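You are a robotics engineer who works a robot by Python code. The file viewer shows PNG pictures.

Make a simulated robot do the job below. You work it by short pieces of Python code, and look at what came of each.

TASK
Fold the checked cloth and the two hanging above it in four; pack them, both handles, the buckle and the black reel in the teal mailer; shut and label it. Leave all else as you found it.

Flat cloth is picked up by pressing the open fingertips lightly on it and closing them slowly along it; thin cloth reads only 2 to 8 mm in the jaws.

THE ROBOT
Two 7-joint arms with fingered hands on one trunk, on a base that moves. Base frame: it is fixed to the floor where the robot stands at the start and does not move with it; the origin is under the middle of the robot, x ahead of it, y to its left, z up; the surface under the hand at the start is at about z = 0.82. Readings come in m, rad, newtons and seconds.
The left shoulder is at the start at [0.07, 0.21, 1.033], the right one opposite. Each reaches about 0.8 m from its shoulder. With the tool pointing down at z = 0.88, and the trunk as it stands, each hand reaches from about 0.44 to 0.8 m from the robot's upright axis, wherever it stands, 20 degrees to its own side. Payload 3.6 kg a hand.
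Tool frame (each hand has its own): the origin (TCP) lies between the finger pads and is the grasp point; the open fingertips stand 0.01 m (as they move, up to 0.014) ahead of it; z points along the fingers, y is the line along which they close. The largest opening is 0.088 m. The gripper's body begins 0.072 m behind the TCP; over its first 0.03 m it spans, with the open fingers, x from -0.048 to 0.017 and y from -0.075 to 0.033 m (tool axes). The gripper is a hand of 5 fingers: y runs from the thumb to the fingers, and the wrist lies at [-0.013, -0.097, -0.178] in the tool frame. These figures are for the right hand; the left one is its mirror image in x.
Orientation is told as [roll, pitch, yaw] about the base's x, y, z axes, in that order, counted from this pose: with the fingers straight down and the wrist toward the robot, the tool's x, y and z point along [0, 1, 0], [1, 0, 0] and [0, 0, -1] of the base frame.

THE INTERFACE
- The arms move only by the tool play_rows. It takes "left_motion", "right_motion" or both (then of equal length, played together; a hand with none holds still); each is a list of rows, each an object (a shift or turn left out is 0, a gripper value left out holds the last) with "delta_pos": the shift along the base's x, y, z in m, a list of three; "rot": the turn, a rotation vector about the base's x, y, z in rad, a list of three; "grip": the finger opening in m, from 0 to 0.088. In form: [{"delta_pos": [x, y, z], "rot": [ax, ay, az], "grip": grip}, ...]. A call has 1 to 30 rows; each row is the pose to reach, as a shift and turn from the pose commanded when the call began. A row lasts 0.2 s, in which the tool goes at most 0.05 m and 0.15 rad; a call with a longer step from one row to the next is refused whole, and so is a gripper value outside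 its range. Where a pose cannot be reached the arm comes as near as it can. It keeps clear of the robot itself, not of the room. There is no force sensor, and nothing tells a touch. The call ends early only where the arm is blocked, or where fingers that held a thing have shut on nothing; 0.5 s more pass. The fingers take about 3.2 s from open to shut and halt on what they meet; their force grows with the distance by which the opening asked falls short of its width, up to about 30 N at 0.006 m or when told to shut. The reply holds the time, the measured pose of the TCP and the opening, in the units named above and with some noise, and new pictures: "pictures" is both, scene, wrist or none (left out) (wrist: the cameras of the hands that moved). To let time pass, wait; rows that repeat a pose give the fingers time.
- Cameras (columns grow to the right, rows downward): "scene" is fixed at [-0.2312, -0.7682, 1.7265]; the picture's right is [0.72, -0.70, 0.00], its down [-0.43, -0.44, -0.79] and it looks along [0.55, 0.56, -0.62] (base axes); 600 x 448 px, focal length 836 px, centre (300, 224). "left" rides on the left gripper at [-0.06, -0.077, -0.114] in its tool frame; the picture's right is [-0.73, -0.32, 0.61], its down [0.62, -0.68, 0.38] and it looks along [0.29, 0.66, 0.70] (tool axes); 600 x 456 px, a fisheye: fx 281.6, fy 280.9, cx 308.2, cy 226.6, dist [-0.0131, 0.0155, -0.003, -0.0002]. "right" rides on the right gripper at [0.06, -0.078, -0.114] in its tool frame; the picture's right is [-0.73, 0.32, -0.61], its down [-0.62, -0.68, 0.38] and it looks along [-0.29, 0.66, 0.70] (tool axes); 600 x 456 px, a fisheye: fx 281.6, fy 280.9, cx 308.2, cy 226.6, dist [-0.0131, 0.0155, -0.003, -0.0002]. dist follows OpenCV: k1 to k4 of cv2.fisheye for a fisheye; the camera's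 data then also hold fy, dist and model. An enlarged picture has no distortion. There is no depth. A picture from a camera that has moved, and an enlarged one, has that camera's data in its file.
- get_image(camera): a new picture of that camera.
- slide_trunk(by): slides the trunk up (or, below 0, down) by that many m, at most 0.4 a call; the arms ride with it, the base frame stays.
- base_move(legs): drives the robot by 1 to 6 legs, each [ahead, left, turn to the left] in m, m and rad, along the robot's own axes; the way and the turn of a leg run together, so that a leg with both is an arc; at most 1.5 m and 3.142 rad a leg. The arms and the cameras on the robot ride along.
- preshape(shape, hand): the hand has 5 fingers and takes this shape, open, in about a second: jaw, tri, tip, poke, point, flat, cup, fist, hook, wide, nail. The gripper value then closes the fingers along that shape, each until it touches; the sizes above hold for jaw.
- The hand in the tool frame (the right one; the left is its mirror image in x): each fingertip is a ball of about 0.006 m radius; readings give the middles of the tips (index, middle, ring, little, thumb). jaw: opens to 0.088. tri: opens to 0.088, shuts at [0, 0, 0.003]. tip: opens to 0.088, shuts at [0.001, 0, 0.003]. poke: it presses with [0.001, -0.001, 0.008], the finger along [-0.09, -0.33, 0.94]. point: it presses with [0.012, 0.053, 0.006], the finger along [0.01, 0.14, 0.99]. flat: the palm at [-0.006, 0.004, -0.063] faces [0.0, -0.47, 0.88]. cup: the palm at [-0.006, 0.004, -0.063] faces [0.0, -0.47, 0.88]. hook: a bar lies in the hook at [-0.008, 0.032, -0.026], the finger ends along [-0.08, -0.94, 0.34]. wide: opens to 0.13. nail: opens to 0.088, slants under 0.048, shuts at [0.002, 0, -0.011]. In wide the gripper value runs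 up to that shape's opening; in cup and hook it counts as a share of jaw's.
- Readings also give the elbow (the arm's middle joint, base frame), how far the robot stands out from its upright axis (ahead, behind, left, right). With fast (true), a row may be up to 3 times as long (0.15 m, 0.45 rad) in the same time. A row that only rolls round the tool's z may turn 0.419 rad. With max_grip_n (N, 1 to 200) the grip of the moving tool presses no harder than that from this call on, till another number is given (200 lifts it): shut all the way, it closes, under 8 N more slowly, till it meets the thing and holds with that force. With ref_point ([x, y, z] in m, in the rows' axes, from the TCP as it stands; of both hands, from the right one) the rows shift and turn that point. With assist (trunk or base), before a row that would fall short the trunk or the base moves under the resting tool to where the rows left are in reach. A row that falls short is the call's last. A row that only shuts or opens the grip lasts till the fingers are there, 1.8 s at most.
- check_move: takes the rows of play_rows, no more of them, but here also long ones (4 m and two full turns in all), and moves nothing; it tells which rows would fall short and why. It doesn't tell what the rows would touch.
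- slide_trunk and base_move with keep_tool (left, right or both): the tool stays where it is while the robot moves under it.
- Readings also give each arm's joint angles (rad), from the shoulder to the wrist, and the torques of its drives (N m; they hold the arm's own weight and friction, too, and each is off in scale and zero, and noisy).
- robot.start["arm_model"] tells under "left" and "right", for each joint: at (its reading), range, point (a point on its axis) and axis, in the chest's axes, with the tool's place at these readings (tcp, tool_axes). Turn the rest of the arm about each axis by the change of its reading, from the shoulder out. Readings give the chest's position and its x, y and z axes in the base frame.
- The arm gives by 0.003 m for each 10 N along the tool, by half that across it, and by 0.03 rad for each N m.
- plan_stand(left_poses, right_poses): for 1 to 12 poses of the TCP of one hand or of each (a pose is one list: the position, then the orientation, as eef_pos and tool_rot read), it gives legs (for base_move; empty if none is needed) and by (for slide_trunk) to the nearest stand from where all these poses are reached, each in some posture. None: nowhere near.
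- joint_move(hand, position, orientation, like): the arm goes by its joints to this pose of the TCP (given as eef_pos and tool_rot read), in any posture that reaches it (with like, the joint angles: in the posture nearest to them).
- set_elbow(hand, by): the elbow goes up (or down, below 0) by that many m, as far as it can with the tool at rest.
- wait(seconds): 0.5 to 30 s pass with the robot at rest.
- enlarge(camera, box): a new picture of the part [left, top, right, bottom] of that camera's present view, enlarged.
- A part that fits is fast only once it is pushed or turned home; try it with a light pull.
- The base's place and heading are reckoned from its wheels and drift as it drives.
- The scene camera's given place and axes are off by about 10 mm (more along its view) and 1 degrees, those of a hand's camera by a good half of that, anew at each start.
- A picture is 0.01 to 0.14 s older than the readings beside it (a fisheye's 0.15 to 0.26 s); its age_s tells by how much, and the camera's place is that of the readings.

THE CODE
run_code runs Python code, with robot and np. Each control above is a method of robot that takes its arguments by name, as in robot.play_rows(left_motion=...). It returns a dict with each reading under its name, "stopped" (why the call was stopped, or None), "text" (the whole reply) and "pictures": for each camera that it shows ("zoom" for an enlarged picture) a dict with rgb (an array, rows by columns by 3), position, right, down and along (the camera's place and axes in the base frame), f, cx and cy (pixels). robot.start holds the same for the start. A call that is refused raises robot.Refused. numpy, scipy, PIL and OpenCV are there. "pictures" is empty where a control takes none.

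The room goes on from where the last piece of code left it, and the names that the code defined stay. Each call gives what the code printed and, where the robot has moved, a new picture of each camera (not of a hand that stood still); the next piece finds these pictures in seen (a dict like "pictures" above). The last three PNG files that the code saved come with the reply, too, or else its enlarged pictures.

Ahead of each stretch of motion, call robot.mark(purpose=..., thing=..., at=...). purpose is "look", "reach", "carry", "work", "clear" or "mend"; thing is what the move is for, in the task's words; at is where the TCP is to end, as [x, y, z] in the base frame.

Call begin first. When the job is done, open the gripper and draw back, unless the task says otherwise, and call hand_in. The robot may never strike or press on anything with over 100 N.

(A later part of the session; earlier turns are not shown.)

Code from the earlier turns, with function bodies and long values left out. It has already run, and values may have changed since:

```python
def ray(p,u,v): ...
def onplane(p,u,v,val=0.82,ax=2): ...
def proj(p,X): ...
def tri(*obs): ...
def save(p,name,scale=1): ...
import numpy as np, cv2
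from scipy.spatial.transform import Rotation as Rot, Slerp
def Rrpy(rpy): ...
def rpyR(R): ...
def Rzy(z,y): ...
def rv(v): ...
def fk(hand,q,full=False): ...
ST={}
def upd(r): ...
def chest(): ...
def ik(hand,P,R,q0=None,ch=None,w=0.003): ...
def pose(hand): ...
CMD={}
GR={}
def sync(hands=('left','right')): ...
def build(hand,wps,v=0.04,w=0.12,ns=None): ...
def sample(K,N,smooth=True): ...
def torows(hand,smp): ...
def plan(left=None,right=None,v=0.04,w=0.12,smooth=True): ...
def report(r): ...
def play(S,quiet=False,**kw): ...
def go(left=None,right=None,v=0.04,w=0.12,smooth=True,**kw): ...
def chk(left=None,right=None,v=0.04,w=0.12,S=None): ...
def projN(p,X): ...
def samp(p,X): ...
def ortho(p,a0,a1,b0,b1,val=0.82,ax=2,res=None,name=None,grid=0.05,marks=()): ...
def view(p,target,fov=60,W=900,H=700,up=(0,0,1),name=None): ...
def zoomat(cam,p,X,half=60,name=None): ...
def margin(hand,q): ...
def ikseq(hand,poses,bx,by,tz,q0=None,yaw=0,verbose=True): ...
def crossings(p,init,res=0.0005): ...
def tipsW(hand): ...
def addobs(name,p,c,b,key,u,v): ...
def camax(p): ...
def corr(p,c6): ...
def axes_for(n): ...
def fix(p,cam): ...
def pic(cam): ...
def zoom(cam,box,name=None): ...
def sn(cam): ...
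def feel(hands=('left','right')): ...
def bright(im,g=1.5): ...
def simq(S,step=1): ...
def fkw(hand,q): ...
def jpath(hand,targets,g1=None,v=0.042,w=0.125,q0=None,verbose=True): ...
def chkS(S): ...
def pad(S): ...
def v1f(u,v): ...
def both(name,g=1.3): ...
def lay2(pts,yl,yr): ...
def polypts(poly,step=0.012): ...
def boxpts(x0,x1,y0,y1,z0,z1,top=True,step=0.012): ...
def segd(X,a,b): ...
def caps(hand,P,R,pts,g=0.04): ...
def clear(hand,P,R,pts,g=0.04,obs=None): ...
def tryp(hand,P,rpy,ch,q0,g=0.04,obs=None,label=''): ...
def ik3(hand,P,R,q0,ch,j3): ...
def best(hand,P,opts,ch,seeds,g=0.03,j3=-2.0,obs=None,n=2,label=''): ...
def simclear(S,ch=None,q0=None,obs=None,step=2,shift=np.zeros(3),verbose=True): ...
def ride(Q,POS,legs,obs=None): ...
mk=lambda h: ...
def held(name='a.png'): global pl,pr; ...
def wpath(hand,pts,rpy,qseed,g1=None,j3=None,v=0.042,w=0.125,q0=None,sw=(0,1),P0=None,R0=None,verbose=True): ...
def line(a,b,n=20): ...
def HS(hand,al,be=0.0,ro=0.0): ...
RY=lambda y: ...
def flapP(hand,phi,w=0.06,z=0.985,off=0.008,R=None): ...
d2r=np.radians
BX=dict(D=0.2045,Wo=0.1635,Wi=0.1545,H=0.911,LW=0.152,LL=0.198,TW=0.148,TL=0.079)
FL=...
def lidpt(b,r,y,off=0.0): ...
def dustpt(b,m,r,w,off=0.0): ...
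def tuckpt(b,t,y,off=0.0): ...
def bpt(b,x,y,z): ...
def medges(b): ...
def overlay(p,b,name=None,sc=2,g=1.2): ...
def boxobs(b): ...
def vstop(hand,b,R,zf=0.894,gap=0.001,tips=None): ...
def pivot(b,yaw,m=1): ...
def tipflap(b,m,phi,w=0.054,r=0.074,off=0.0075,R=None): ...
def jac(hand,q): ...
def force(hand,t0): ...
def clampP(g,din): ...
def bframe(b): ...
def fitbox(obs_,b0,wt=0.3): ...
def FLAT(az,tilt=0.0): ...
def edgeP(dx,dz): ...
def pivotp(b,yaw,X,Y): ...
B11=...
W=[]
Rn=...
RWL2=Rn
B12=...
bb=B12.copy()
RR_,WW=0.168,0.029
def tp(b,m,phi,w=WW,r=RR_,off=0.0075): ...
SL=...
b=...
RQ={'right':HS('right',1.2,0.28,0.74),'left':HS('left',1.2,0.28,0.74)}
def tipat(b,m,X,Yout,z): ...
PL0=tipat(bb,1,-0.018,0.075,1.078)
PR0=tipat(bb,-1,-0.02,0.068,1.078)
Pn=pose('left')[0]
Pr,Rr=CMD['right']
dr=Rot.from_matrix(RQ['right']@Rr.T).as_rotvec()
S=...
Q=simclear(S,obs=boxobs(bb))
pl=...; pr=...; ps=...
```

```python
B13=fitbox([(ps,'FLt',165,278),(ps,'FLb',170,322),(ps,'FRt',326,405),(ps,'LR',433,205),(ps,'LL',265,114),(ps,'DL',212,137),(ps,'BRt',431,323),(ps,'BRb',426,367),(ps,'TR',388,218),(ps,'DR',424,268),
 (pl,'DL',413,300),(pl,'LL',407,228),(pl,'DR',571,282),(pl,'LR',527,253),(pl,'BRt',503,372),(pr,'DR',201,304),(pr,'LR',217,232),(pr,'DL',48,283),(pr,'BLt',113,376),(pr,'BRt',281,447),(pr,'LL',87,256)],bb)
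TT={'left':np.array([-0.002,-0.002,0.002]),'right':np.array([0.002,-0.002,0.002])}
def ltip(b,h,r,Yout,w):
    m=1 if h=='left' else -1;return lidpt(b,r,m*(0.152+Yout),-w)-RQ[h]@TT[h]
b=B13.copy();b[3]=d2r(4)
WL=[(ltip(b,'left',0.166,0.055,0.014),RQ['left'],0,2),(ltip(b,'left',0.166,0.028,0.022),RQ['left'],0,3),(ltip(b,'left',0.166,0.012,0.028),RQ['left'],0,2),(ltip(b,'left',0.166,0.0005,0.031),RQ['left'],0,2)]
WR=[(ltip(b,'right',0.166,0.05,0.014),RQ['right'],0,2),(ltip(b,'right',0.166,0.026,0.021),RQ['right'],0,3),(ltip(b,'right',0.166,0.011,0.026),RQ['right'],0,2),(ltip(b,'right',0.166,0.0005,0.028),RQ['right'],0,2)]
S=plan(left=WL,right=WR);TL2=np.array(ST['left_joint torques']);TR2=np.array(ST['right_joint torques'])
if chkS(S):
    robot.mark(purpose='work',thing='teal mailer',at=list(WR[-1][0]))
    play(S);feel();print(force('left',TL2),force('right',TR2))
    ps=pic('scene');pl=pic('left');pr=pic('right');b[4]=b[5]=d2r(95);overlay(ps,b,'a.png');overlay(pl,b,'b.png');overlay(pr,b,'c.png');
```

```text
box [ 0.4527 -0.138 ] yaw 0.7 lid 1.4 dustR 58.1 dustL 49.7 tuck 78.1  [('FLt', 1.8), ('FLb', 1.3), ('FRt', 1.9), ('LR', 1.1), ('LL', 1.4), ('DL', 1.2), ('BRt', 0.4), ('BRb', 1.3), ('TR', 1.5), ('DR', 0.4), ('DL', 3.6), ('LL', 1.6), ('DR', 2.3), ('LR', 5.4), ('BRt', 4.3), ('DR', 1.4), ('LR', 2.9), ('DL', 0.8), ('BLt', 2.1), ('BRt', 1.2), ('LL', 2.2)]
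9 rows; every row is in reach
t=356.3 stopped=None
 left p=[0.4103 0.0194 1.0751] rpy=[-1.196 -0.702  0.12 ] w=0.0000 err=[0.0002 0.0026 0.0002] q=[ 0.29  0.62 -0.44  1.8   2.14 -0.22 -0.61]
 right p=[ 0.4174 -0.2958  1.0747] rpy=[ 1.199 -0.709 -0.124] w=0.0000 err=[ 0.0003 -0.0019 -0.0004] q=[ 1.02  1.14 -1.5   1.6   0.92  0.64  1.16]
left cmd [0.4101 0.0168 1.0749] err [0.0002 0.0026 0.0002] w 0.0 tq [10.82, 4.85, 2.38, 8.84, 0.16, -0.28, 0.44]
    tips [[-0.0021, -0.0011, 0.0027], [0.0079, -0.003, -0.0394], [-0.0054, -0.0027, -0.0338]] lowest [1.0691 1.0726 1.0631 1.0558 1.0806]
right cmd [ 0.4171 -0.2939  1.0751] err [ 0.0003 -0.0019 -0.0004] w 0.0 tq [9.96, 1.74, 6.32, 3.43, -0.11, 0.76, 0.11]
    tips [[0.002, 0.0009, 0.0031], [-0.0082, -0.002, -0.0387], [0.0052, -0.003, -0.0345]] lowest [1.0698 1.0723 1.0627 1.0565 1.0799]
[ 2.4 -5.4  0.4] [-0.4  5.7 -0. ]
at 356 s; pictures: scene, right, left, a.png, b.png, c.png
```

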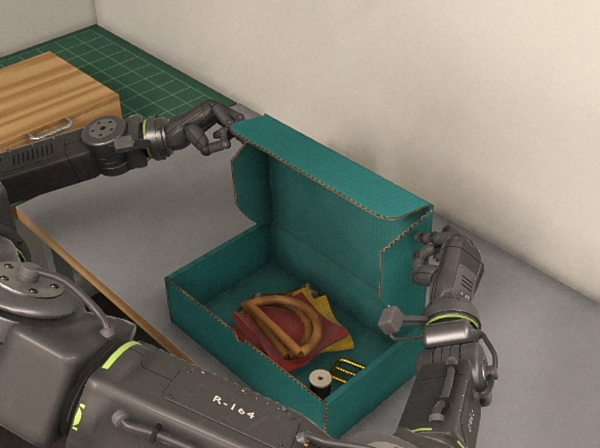

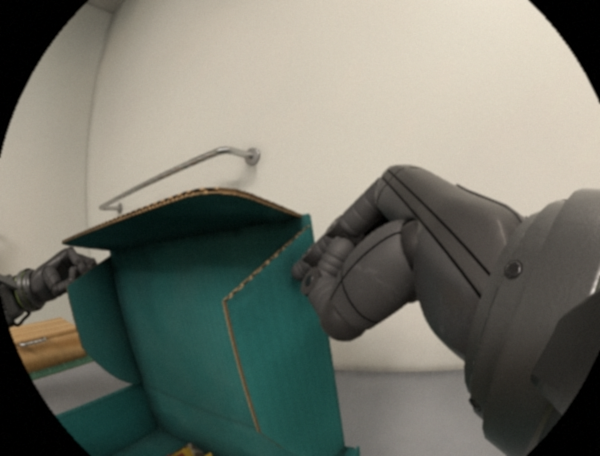

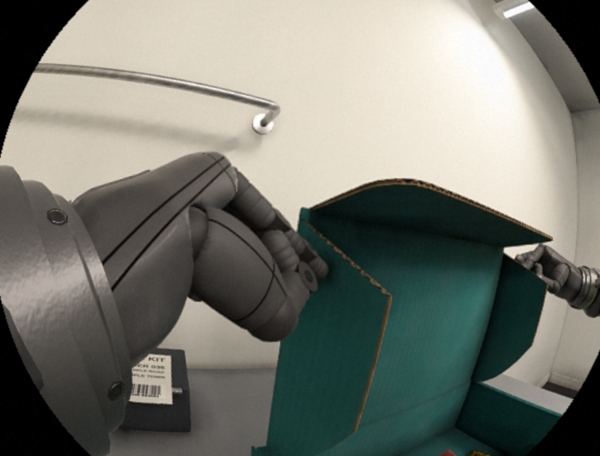

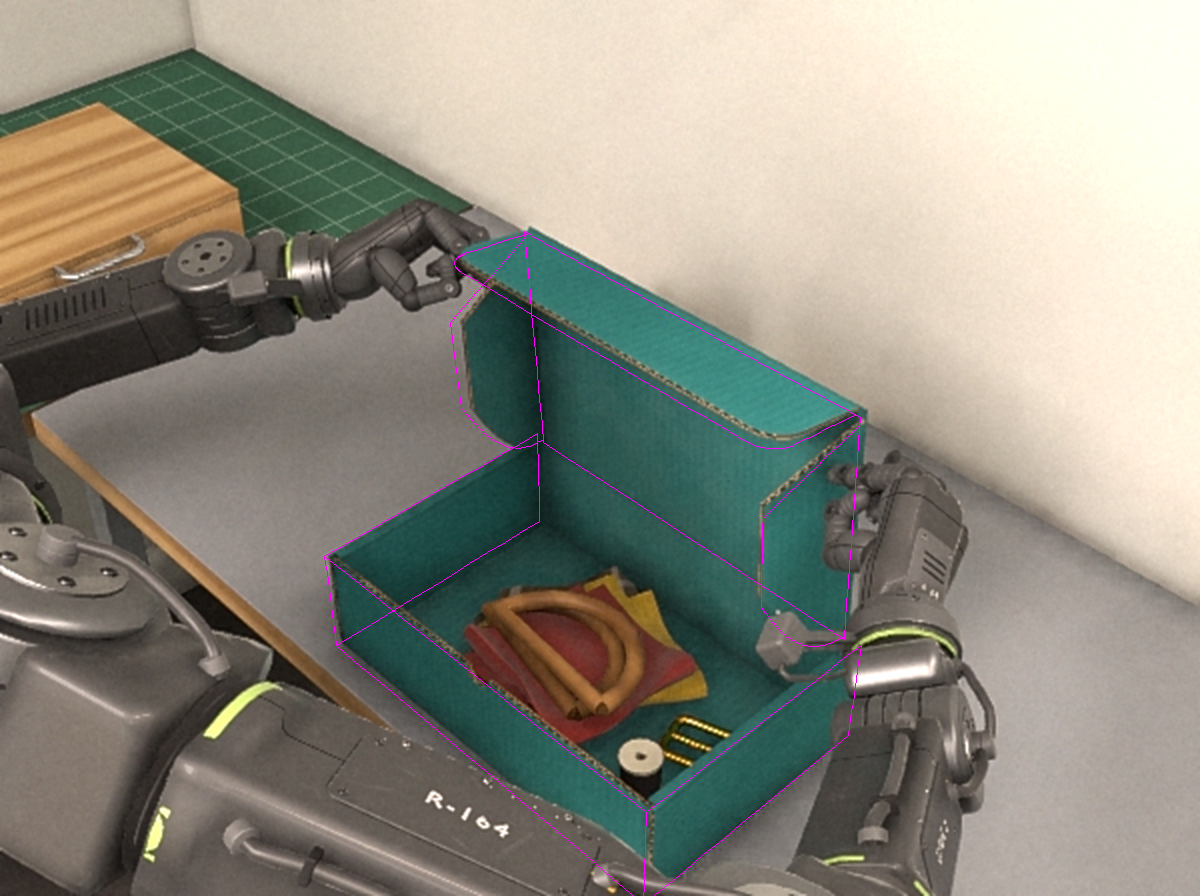

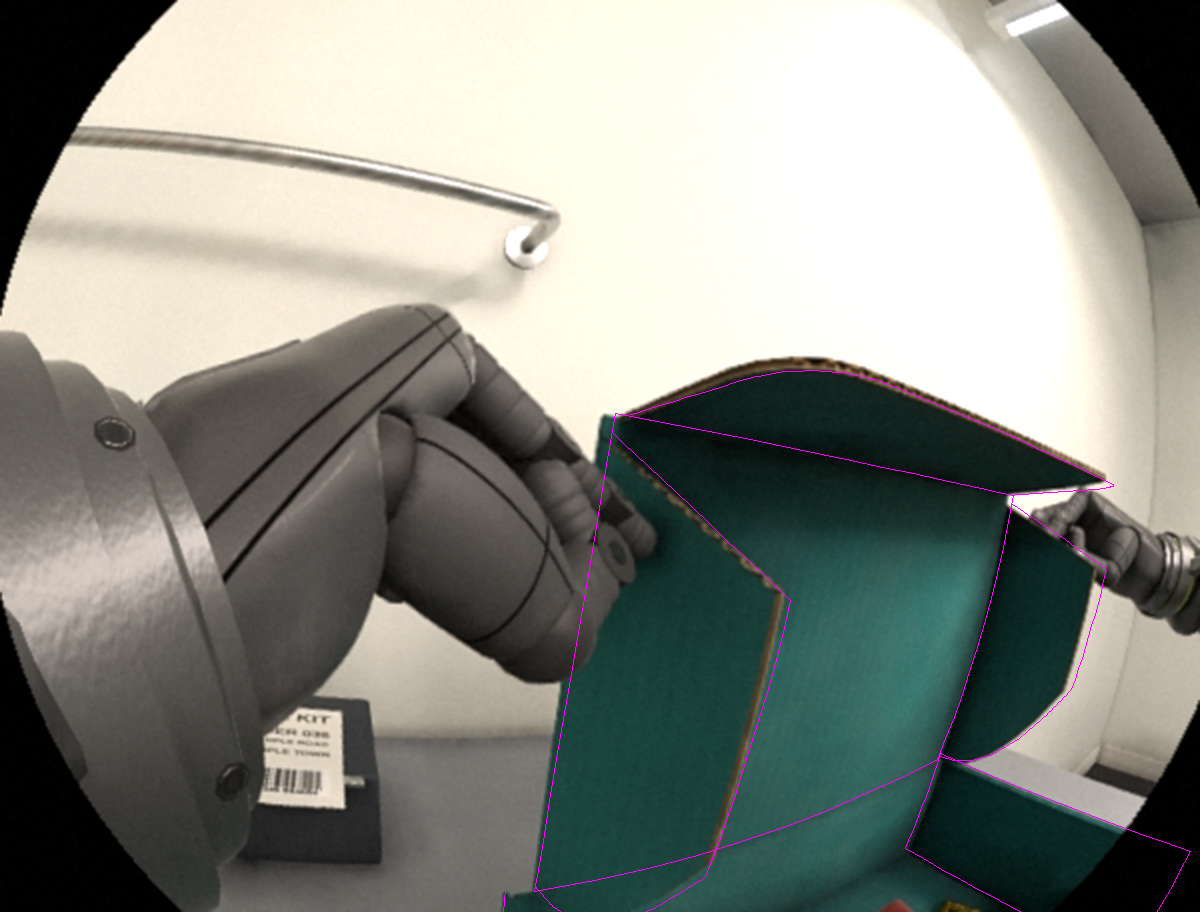

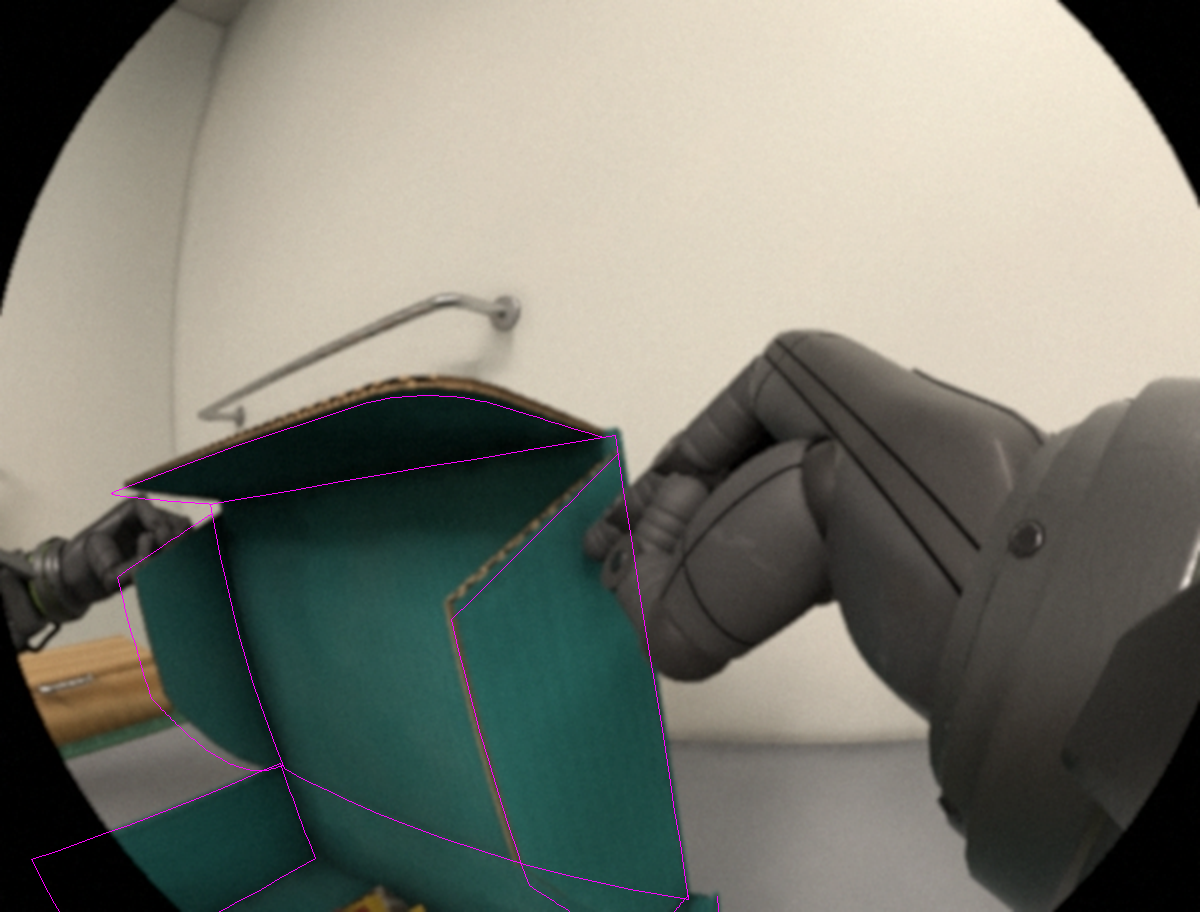

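```python
B14=fitbox([(ps,'FLt',165,278),(ps,'FLb',170,322),(ps,'FRt',326,405),(ps,'LR',433,205),(ps,'LL',265,114),(ps,'DL',231,161),(ps,'DL2',235,204),(ps,'TR',390,218),(ps,'DR',381,252),(ps,'DR2',380,297),
 (pl,'DL',389,297),(pl,'LL',302,208),(pl,'DR',547,283),(pl,'LR',503,247),(pl,'BRt',470,378),(pr,'DR',224,300),(pr,'LR',308,215),(pr,'DL',67,283),(pr,'BLt',140,383),(pr,'BRt',358,447)],b)
o,Rz=bframe(B14);Hh=bpt(B14,0,0,BX['H']);ey=Rz[:,1];ex=Rz[:,0]
C0={h:CMD[h][0]+RQ[h]@TT[h] for h in RQ};TH0=B14[3]
for h in RQ:
    v=rv(TH0*ey)@(tipsW(h)[0]-Hh);print(h,(Rz.T@v).round(4))
def arcP(h,th,dx=0.0,sq=0.0):
    m=1 if h=='left' else -1;return Hh+rv(-(th-TH0)*ey)@(C0[h]-Hh)+dx*ex-m*sq*ey-RQ[h]@TT[h]
def arcS(ths,dxs,sq=0.0005): return {h:[(arcP(h,d2r(t),d,sq),RQ[h],0) for t,d in zip(ths,dxs)] for h in RQ}
ths=np.linspace(6,35,8);S=arcS(ths,np.linspace(0.001,0.006,8))
if chkS(S):
    play(S);feel();print(force('left',TL2),force('right',TR2))
    ps=pic('scene');pl=pic('left');pr=pic('right');b=B14.copy();b[3]=d2r(35);b[0]+=0.004;overlay(ps,b,'a.png');overlay(pl,b,'b.png');overlay(pr,b,'c.png');
```

```text
box [ 0.4539 -0.1371] yaw 0.6 lid 2.2 dustR 99.3 dustL 99.6 tuck 76.3  [('FLt', 1.7), ('FLb', 0.9), ('FRt', 1.8), ('LR', 0.6), ('LL', 0.8), ('DL', 1.3), ('DL2', 1.1), ('TR', 0.5), ('DR', 0.1), ('DR2', 0.8), ('DL', 3.7), ('LL', 1.1), ('DR', 1.7), ('LR', 1.1), ('BRt', 2.1), ('DR', 0.3), ('LR', 2.6), ('DL', 4.5), ('BLt', 3.5), ('BRt', 0.5)]
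right [-0.0312 -0.1547  0.1662]
left [-0.0366  0.1536  0.1657]
8 rows; every row is in reach
t=358.6 stopped=None
 left p=[0.3341 0.0166 1.0255] rpy=[-1.197 -0.702  0.12 ] w=0.0000 err=[-0.0005  0.0012  0.0005] q=[-0.05  0.52 -0.28  1.95  2.16 -0.3  -0.82]
 right p=[ 0.3404 -0.2944  1.0273] rpy=[ 1.199 -0.71  -0.124] w=0.0000 err=[-0.0005 -0.0002  0.0002] q=[ 0.82  1.25 -1.5   1.76  1.    0.76  0.93]
left cmd [0.3346 0.0154 1.025 ] err [-0.0005  0.0012  0.0005] w 0.0 tq [7.08, 6.46, 1.99, 7.93, 0.23, -0.08, 0.43]
    tips [[-0.0021, 0.001, 0.0035], [0.0079, -0.003, -0.0394], [-0.0056, -0.0023, -0.0349]] lowest [1.0207 1.0229 1.0135 1.0062 1.0317]
right cmd [ 0.3409 -0.2942  1.0271] err [-0.0005 -0.0002  0.0002] w 0.0 tq [8.9, 5.64, 5.43, 1.93, 0.02, 0.61, 0.13]
    tips [[0.0019, -0.0006, 0.0032], [-0.0082, -0.002, -0.0387], [0.0052, -0.003, -0.0345]] lowest [1.0214 1.0249 1.0153 1.0091 1.0325]
[-3.   1.3 -2. ] [-4.5 -1.3 -0.5]
at 359 s; pictures: scene, right, left, a.png, b.png, c.png
```

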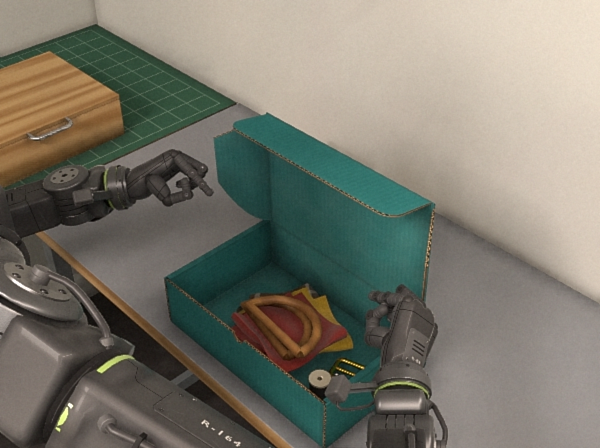

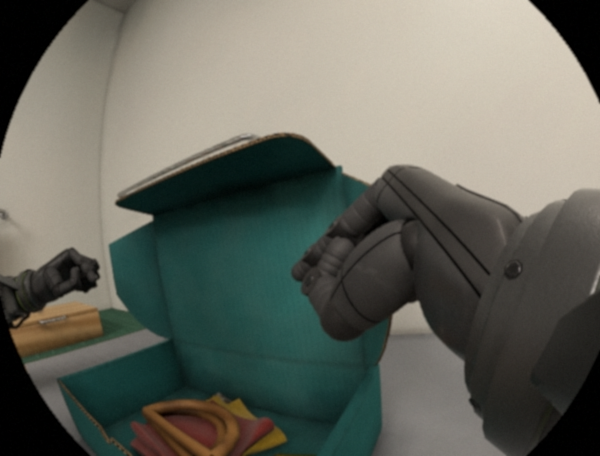

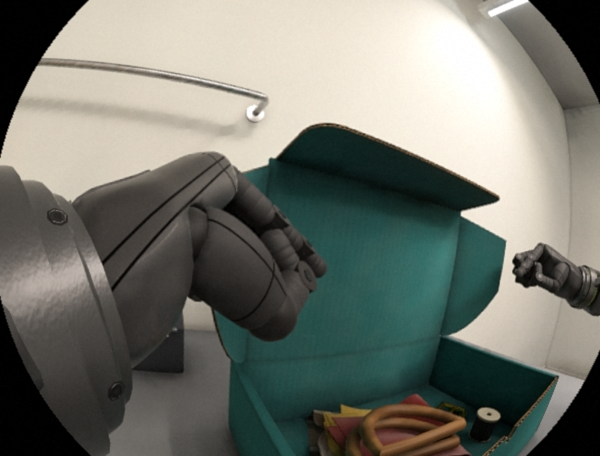

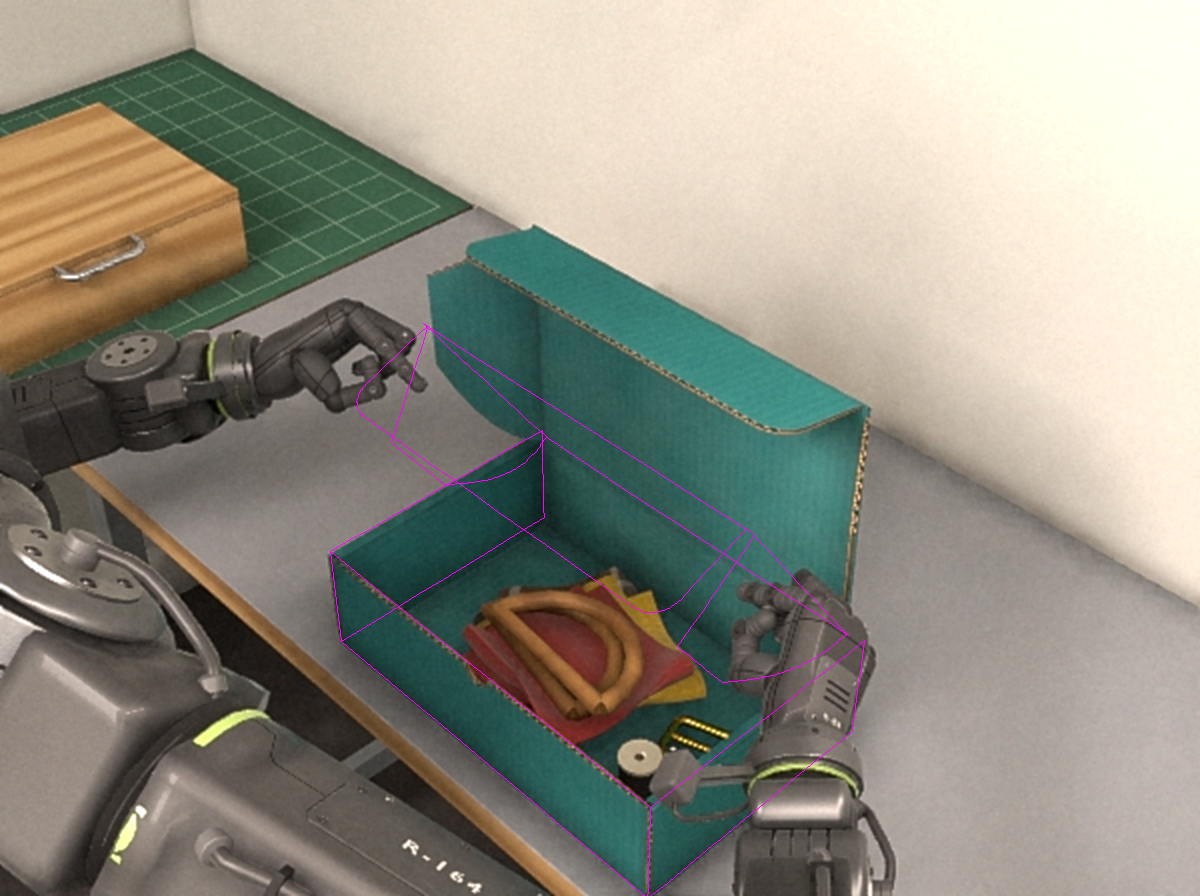

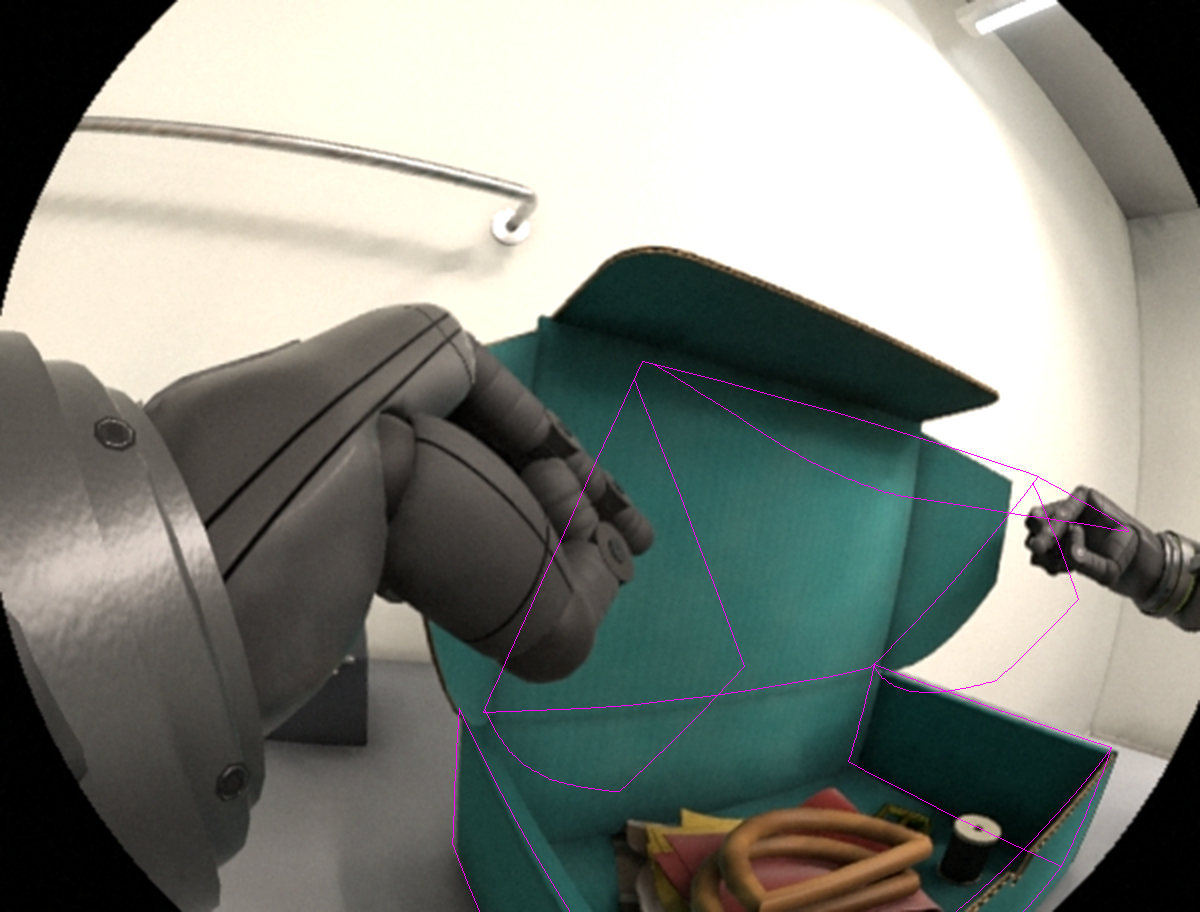

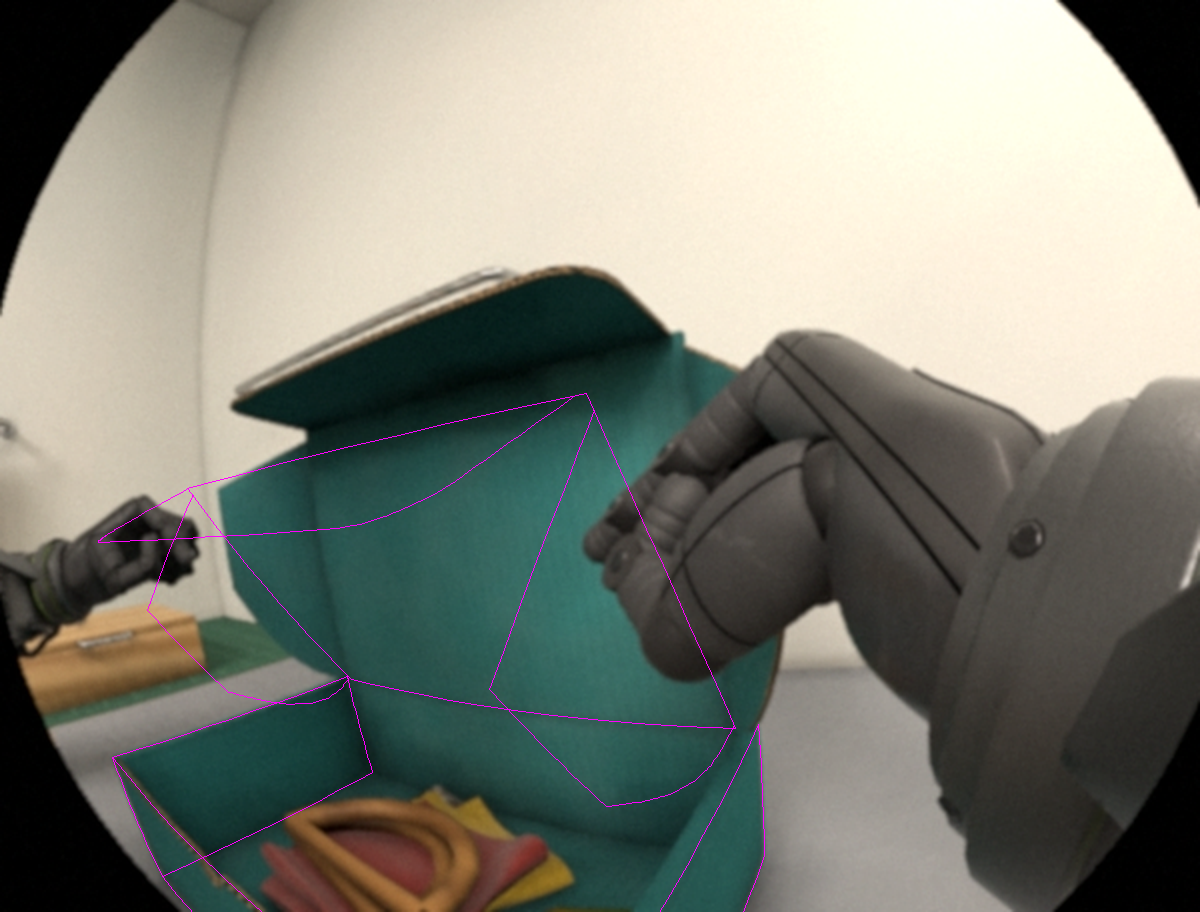

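```python
import inspect
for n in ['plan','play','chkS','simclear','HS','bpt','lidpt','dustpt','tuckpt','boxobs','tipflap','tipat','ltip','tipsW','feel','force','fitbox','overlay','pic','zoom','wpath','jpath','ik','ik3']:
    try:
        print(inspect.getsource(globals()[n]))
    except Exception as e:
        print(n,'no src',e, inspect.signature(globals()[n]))
print(FL)
p=pic('scene'); save(p['rgb'],'s.png') if False else None
print(type(p), p.keys())
```

```text
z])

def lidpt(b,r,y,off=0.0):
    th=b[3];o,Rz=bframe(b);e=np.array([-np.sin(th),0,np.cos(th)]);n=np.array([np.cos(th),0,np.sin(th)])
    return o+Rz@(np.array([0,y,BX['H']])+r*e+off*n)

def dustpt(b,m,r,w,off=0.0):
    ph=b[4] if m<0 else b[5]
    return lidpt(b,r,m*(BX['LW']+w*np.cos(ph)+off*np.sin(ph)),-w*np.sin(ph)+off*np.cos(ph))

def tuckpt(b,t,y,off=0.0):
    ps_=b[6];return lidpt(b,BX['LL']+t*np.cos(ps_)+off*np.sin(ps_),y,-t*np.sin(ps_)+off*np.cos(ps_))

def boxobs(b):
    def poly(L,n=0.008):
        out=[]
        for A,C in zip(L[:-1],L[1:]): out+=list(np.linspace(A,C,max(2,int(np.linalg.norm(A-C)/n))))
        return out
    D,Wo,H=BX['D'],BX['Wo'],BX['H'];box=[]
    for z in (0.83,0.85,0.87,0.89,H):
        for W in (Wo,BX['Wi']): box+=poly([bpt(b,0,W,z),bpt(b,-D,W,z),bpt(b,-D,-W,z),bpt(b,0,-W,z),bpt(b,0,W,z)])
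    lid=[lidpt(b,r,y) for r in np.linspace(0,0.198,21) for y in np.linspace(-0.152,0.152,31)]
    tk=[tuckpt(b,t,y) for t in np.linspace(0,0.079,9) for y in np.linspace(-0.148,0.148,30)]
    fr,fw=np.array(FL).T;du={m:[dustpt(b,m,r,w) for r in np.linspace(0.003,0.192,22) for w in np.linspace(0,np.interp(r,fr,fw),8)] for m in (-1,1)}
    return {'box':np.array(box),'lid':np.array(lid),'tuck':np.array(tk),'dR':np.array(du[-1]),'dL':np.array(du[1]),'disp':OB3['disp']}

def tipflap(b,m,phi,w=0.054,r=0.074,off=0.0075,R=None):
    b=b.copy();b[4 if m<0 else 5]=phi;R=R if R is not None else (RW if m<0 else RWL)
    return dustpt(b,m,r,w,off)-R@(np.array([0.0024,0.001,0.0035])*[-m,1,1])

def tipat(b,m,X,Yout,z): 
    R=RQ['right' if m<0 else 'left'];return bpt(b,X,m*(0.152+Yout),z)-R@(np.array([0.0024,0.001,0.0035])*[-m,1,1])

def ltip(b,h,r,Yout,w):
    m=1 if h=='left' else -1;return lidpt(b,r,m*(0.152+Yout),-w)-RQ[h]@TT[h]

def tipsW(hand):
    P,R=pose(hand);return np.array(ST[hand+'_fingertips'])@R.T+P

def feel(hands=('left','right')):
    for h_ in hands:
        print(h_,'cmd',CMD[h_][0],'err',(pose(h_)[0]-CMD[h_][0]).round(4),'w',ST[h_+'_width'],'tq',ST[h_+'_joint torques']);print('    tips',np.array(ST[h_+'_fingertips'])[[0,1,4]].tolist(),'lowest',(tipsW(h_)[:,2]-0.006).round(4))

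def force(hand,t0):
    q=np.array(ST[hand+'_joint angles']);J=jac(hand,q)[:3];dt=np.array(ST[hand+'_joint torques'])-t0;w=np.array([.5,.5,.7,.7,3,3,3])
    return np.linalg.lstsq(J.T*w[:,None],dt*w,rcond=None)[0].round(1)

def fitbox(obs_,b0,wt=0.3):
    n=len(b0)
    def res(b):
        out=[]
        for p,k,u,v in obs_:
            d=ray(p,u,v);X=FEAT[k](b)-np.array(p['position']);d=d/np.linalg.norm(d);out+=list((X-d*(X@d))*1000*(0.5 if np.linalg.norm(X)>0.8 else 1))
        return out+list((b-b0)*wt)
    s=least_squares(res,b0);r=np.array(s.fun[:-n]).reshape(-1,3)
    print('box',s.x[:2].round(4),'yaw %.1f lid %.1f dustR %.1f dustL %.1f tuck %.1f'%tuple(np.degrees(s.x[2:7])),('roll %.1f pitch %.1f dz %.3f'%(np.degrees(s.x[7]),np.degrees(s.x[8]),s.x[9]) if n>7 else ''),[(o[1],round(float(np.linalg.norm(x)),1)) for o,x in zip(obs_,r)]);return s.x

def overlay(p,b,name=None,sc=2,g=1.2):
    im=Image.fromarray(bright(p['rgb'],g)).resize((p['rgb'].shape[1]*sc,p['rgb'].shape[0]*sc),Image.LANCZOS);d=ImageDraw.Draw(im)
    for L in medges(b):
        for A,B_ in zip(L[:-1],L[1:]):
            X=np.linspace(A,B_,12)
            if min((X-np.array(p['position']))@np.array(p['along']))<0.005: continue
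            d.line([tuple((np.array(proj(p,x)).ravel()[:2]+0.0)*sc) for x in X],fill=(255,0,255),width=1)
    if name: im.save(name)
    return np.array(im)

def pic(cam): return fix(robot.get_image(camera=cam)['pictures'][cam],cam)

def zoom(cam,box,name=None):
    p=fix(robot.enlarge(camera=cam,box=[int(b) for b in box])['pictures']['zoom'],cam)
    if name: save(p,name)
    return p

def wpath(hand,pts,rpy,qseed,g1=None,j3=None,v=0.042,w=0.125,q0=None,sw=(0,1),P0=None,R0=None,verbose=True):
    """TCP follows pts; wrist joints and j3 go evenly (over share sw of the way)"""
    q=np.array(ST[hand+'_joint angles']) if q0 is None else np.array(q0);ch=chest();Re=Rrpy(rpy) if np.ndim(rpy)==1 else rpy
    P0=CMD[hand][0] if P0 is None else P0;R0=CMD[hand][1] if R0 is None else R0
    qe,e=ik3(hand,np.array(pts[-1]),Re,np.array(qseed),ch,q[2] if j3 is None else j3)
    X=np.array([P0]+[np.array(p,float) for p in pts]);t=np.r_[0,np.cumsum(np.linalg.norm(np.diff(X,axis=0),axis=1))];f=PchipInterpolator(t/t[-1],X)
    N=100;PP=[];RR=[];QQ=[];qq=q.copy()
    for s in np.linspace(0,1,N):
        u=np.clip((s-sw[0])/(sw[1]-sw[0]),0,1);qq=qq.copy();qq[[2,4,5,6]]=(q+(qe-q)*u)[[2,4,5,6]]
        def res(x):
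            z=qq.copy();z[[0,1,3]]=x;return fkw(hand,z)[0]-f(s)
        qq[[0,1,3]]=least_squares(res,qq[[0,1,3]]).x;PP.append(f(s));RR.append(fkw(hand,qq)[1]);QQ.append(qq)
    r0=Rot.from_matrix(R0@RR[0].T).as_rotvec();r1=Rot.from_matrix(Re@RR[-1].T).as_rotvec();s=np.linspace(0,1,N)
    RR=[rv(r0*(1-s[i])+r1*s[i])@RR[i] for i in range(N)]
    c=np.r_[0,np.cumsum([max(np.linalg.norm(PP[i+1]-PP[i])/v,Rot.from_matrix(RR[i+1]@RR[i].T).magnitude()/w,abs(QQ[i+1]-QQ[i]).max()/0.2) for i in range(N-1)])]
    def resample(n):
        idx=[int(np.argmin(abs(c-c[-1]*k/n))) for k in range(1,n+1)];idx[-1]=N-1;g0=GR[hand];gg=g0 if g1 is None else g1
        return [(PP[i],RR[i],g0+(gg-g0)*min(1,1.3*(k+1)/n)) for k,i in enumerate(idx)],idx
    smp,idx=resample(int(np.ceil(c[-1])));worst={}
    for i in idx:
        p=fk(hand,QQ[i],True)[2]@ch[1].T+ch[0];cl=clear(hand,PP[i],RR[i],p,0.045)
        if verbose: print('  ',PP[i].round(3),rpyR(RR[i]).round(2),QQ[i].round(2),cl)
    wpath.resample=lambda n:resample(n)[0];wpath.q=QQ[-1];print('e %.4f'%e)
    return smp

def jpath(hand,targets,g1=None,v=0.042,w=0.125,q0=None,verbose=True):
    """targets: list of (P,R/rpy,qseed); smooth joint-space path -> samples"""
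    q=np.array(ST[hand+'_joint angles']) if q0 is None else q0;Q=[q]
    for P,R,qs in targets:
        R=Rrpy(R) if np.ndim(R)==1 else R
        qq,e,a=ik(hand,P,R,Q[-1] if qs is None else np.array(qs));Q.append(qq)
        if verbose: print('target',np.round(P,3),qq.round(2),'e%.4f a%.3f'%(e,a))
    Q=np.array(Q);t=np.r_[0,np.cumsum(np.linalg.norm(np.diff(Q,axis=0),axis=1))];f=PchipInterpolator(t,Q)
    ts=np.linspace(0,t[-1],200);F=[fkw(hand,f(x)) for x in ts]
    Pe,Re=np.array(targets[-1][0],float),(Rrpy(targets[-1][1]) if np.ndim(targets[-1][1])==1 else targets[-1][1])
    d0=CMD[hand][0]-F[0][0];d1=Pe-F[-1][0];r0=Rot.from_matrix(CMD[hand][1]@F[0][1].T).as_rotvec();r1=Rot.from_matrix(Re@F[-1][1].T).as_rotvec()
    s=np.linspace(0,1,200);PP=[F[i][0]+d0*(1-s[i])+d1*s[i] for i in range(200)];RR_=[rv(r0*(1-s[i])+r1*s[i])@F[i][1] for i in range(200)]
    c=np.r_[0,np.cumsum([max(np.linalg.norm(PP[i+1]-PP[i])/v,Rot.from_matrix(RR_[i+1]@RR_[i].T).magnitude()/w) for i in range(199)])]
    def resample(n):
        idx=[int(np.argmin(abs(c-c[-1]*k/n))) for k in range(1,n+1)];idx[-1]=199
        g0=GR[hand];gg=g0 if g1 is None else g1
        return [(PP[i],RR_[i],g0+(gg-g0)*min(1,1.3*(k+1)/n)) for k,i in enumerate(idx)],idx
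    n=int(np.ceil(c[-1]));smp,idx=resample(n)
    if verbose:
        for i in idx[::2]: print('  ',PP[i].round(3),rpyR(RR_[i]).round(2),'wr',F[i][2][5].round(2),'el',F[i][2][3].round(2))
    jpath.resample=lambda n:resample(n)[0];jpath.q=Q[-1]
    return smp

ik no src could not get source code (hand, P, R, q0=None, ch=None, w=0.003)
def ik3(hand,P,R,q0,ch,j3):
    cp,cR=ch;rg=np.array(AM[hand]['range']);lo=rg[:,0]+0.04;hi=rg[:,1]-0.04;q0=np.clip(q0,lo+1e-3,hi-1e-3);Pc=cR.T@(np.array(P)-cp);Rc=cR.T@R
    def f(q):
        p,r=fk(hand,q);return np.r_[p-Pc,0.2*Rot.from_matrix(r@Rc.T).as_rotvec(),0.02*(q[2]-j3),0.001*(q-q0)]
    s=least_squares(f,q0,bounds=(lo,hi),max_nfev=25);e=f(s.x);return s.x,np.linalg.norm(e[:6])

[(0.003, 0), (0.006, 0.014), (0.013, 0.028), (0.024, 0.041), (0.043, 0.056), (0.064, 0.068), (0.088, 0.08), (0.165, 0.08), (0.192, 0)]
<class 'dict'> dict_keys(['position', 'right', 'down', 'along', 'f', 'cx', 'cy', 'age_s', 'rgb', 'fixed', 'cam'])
at 359 s; pictures: none, as the robot has not moved
```

```python
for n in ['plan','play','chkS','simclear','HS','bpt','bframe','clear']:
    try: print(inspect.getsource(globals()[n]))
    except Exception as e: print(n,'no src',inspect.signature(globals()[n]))
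print(BX)
ps=pic('scene');pl=pic('left');pr=pic('right')
overlay(ps,B14,'s.png');overlay(pl,B14,'l.png');overlay(pr,B14,'r.png')
```

```text
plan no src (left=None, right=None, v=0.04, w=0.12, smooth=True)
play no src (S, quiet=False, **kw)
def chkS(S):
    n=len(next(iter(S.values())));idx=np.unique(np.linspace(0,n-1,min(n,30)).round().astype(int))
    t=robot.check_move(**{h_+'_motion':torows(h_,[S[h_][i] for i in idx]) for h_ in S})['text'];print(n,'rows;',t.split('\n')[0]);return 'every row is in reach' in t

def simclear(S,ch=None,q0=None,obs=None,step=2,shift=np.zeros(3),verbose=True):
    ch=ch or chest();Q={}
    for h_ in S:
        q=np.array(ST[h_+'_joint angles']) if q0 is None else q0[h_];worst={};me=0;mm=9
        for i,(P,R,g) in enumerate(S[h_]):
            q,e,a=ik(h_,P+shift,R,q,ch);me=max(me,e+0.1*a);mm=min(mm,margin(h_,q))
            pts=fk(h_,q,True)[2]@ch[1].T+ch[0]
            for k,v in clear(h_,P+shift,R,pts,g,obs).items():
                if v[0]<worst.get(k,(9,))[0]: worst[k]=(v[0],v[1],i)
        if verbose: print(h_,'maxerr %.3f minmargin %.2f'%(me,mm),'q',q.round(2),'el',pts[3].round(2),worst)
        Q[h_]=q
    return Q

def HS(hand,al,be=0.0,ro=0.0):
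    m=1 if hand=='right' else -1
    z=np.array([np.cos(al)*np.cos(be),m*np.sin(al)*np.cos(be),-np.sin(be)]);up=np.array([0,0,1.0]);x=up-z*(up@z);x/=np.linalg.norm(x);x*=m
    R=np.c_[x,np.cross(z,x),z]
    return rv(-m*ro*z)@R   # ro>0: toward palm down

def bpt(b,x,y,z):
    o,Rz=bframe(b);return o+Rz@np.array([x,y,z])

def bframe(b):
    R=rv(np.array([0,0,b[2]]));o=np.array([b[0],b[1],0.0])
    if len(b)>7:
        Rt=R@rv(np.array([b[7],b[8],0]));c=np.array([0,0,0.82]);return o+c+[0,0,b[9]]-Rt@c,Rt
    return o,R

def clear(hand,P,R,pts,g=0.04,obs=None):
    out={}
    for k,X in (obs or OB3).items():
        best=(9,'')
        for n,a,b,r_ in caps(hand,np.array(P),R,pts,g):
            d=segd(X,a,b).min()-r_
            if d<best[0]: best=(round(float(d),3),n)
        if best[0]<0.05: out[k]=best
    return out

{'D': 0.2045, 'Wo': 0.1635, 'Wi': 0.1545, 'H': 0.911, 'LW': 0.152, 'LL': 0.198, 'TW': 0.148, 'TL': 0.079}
at 359 s; pictures: s.png, l.png, r.png
```

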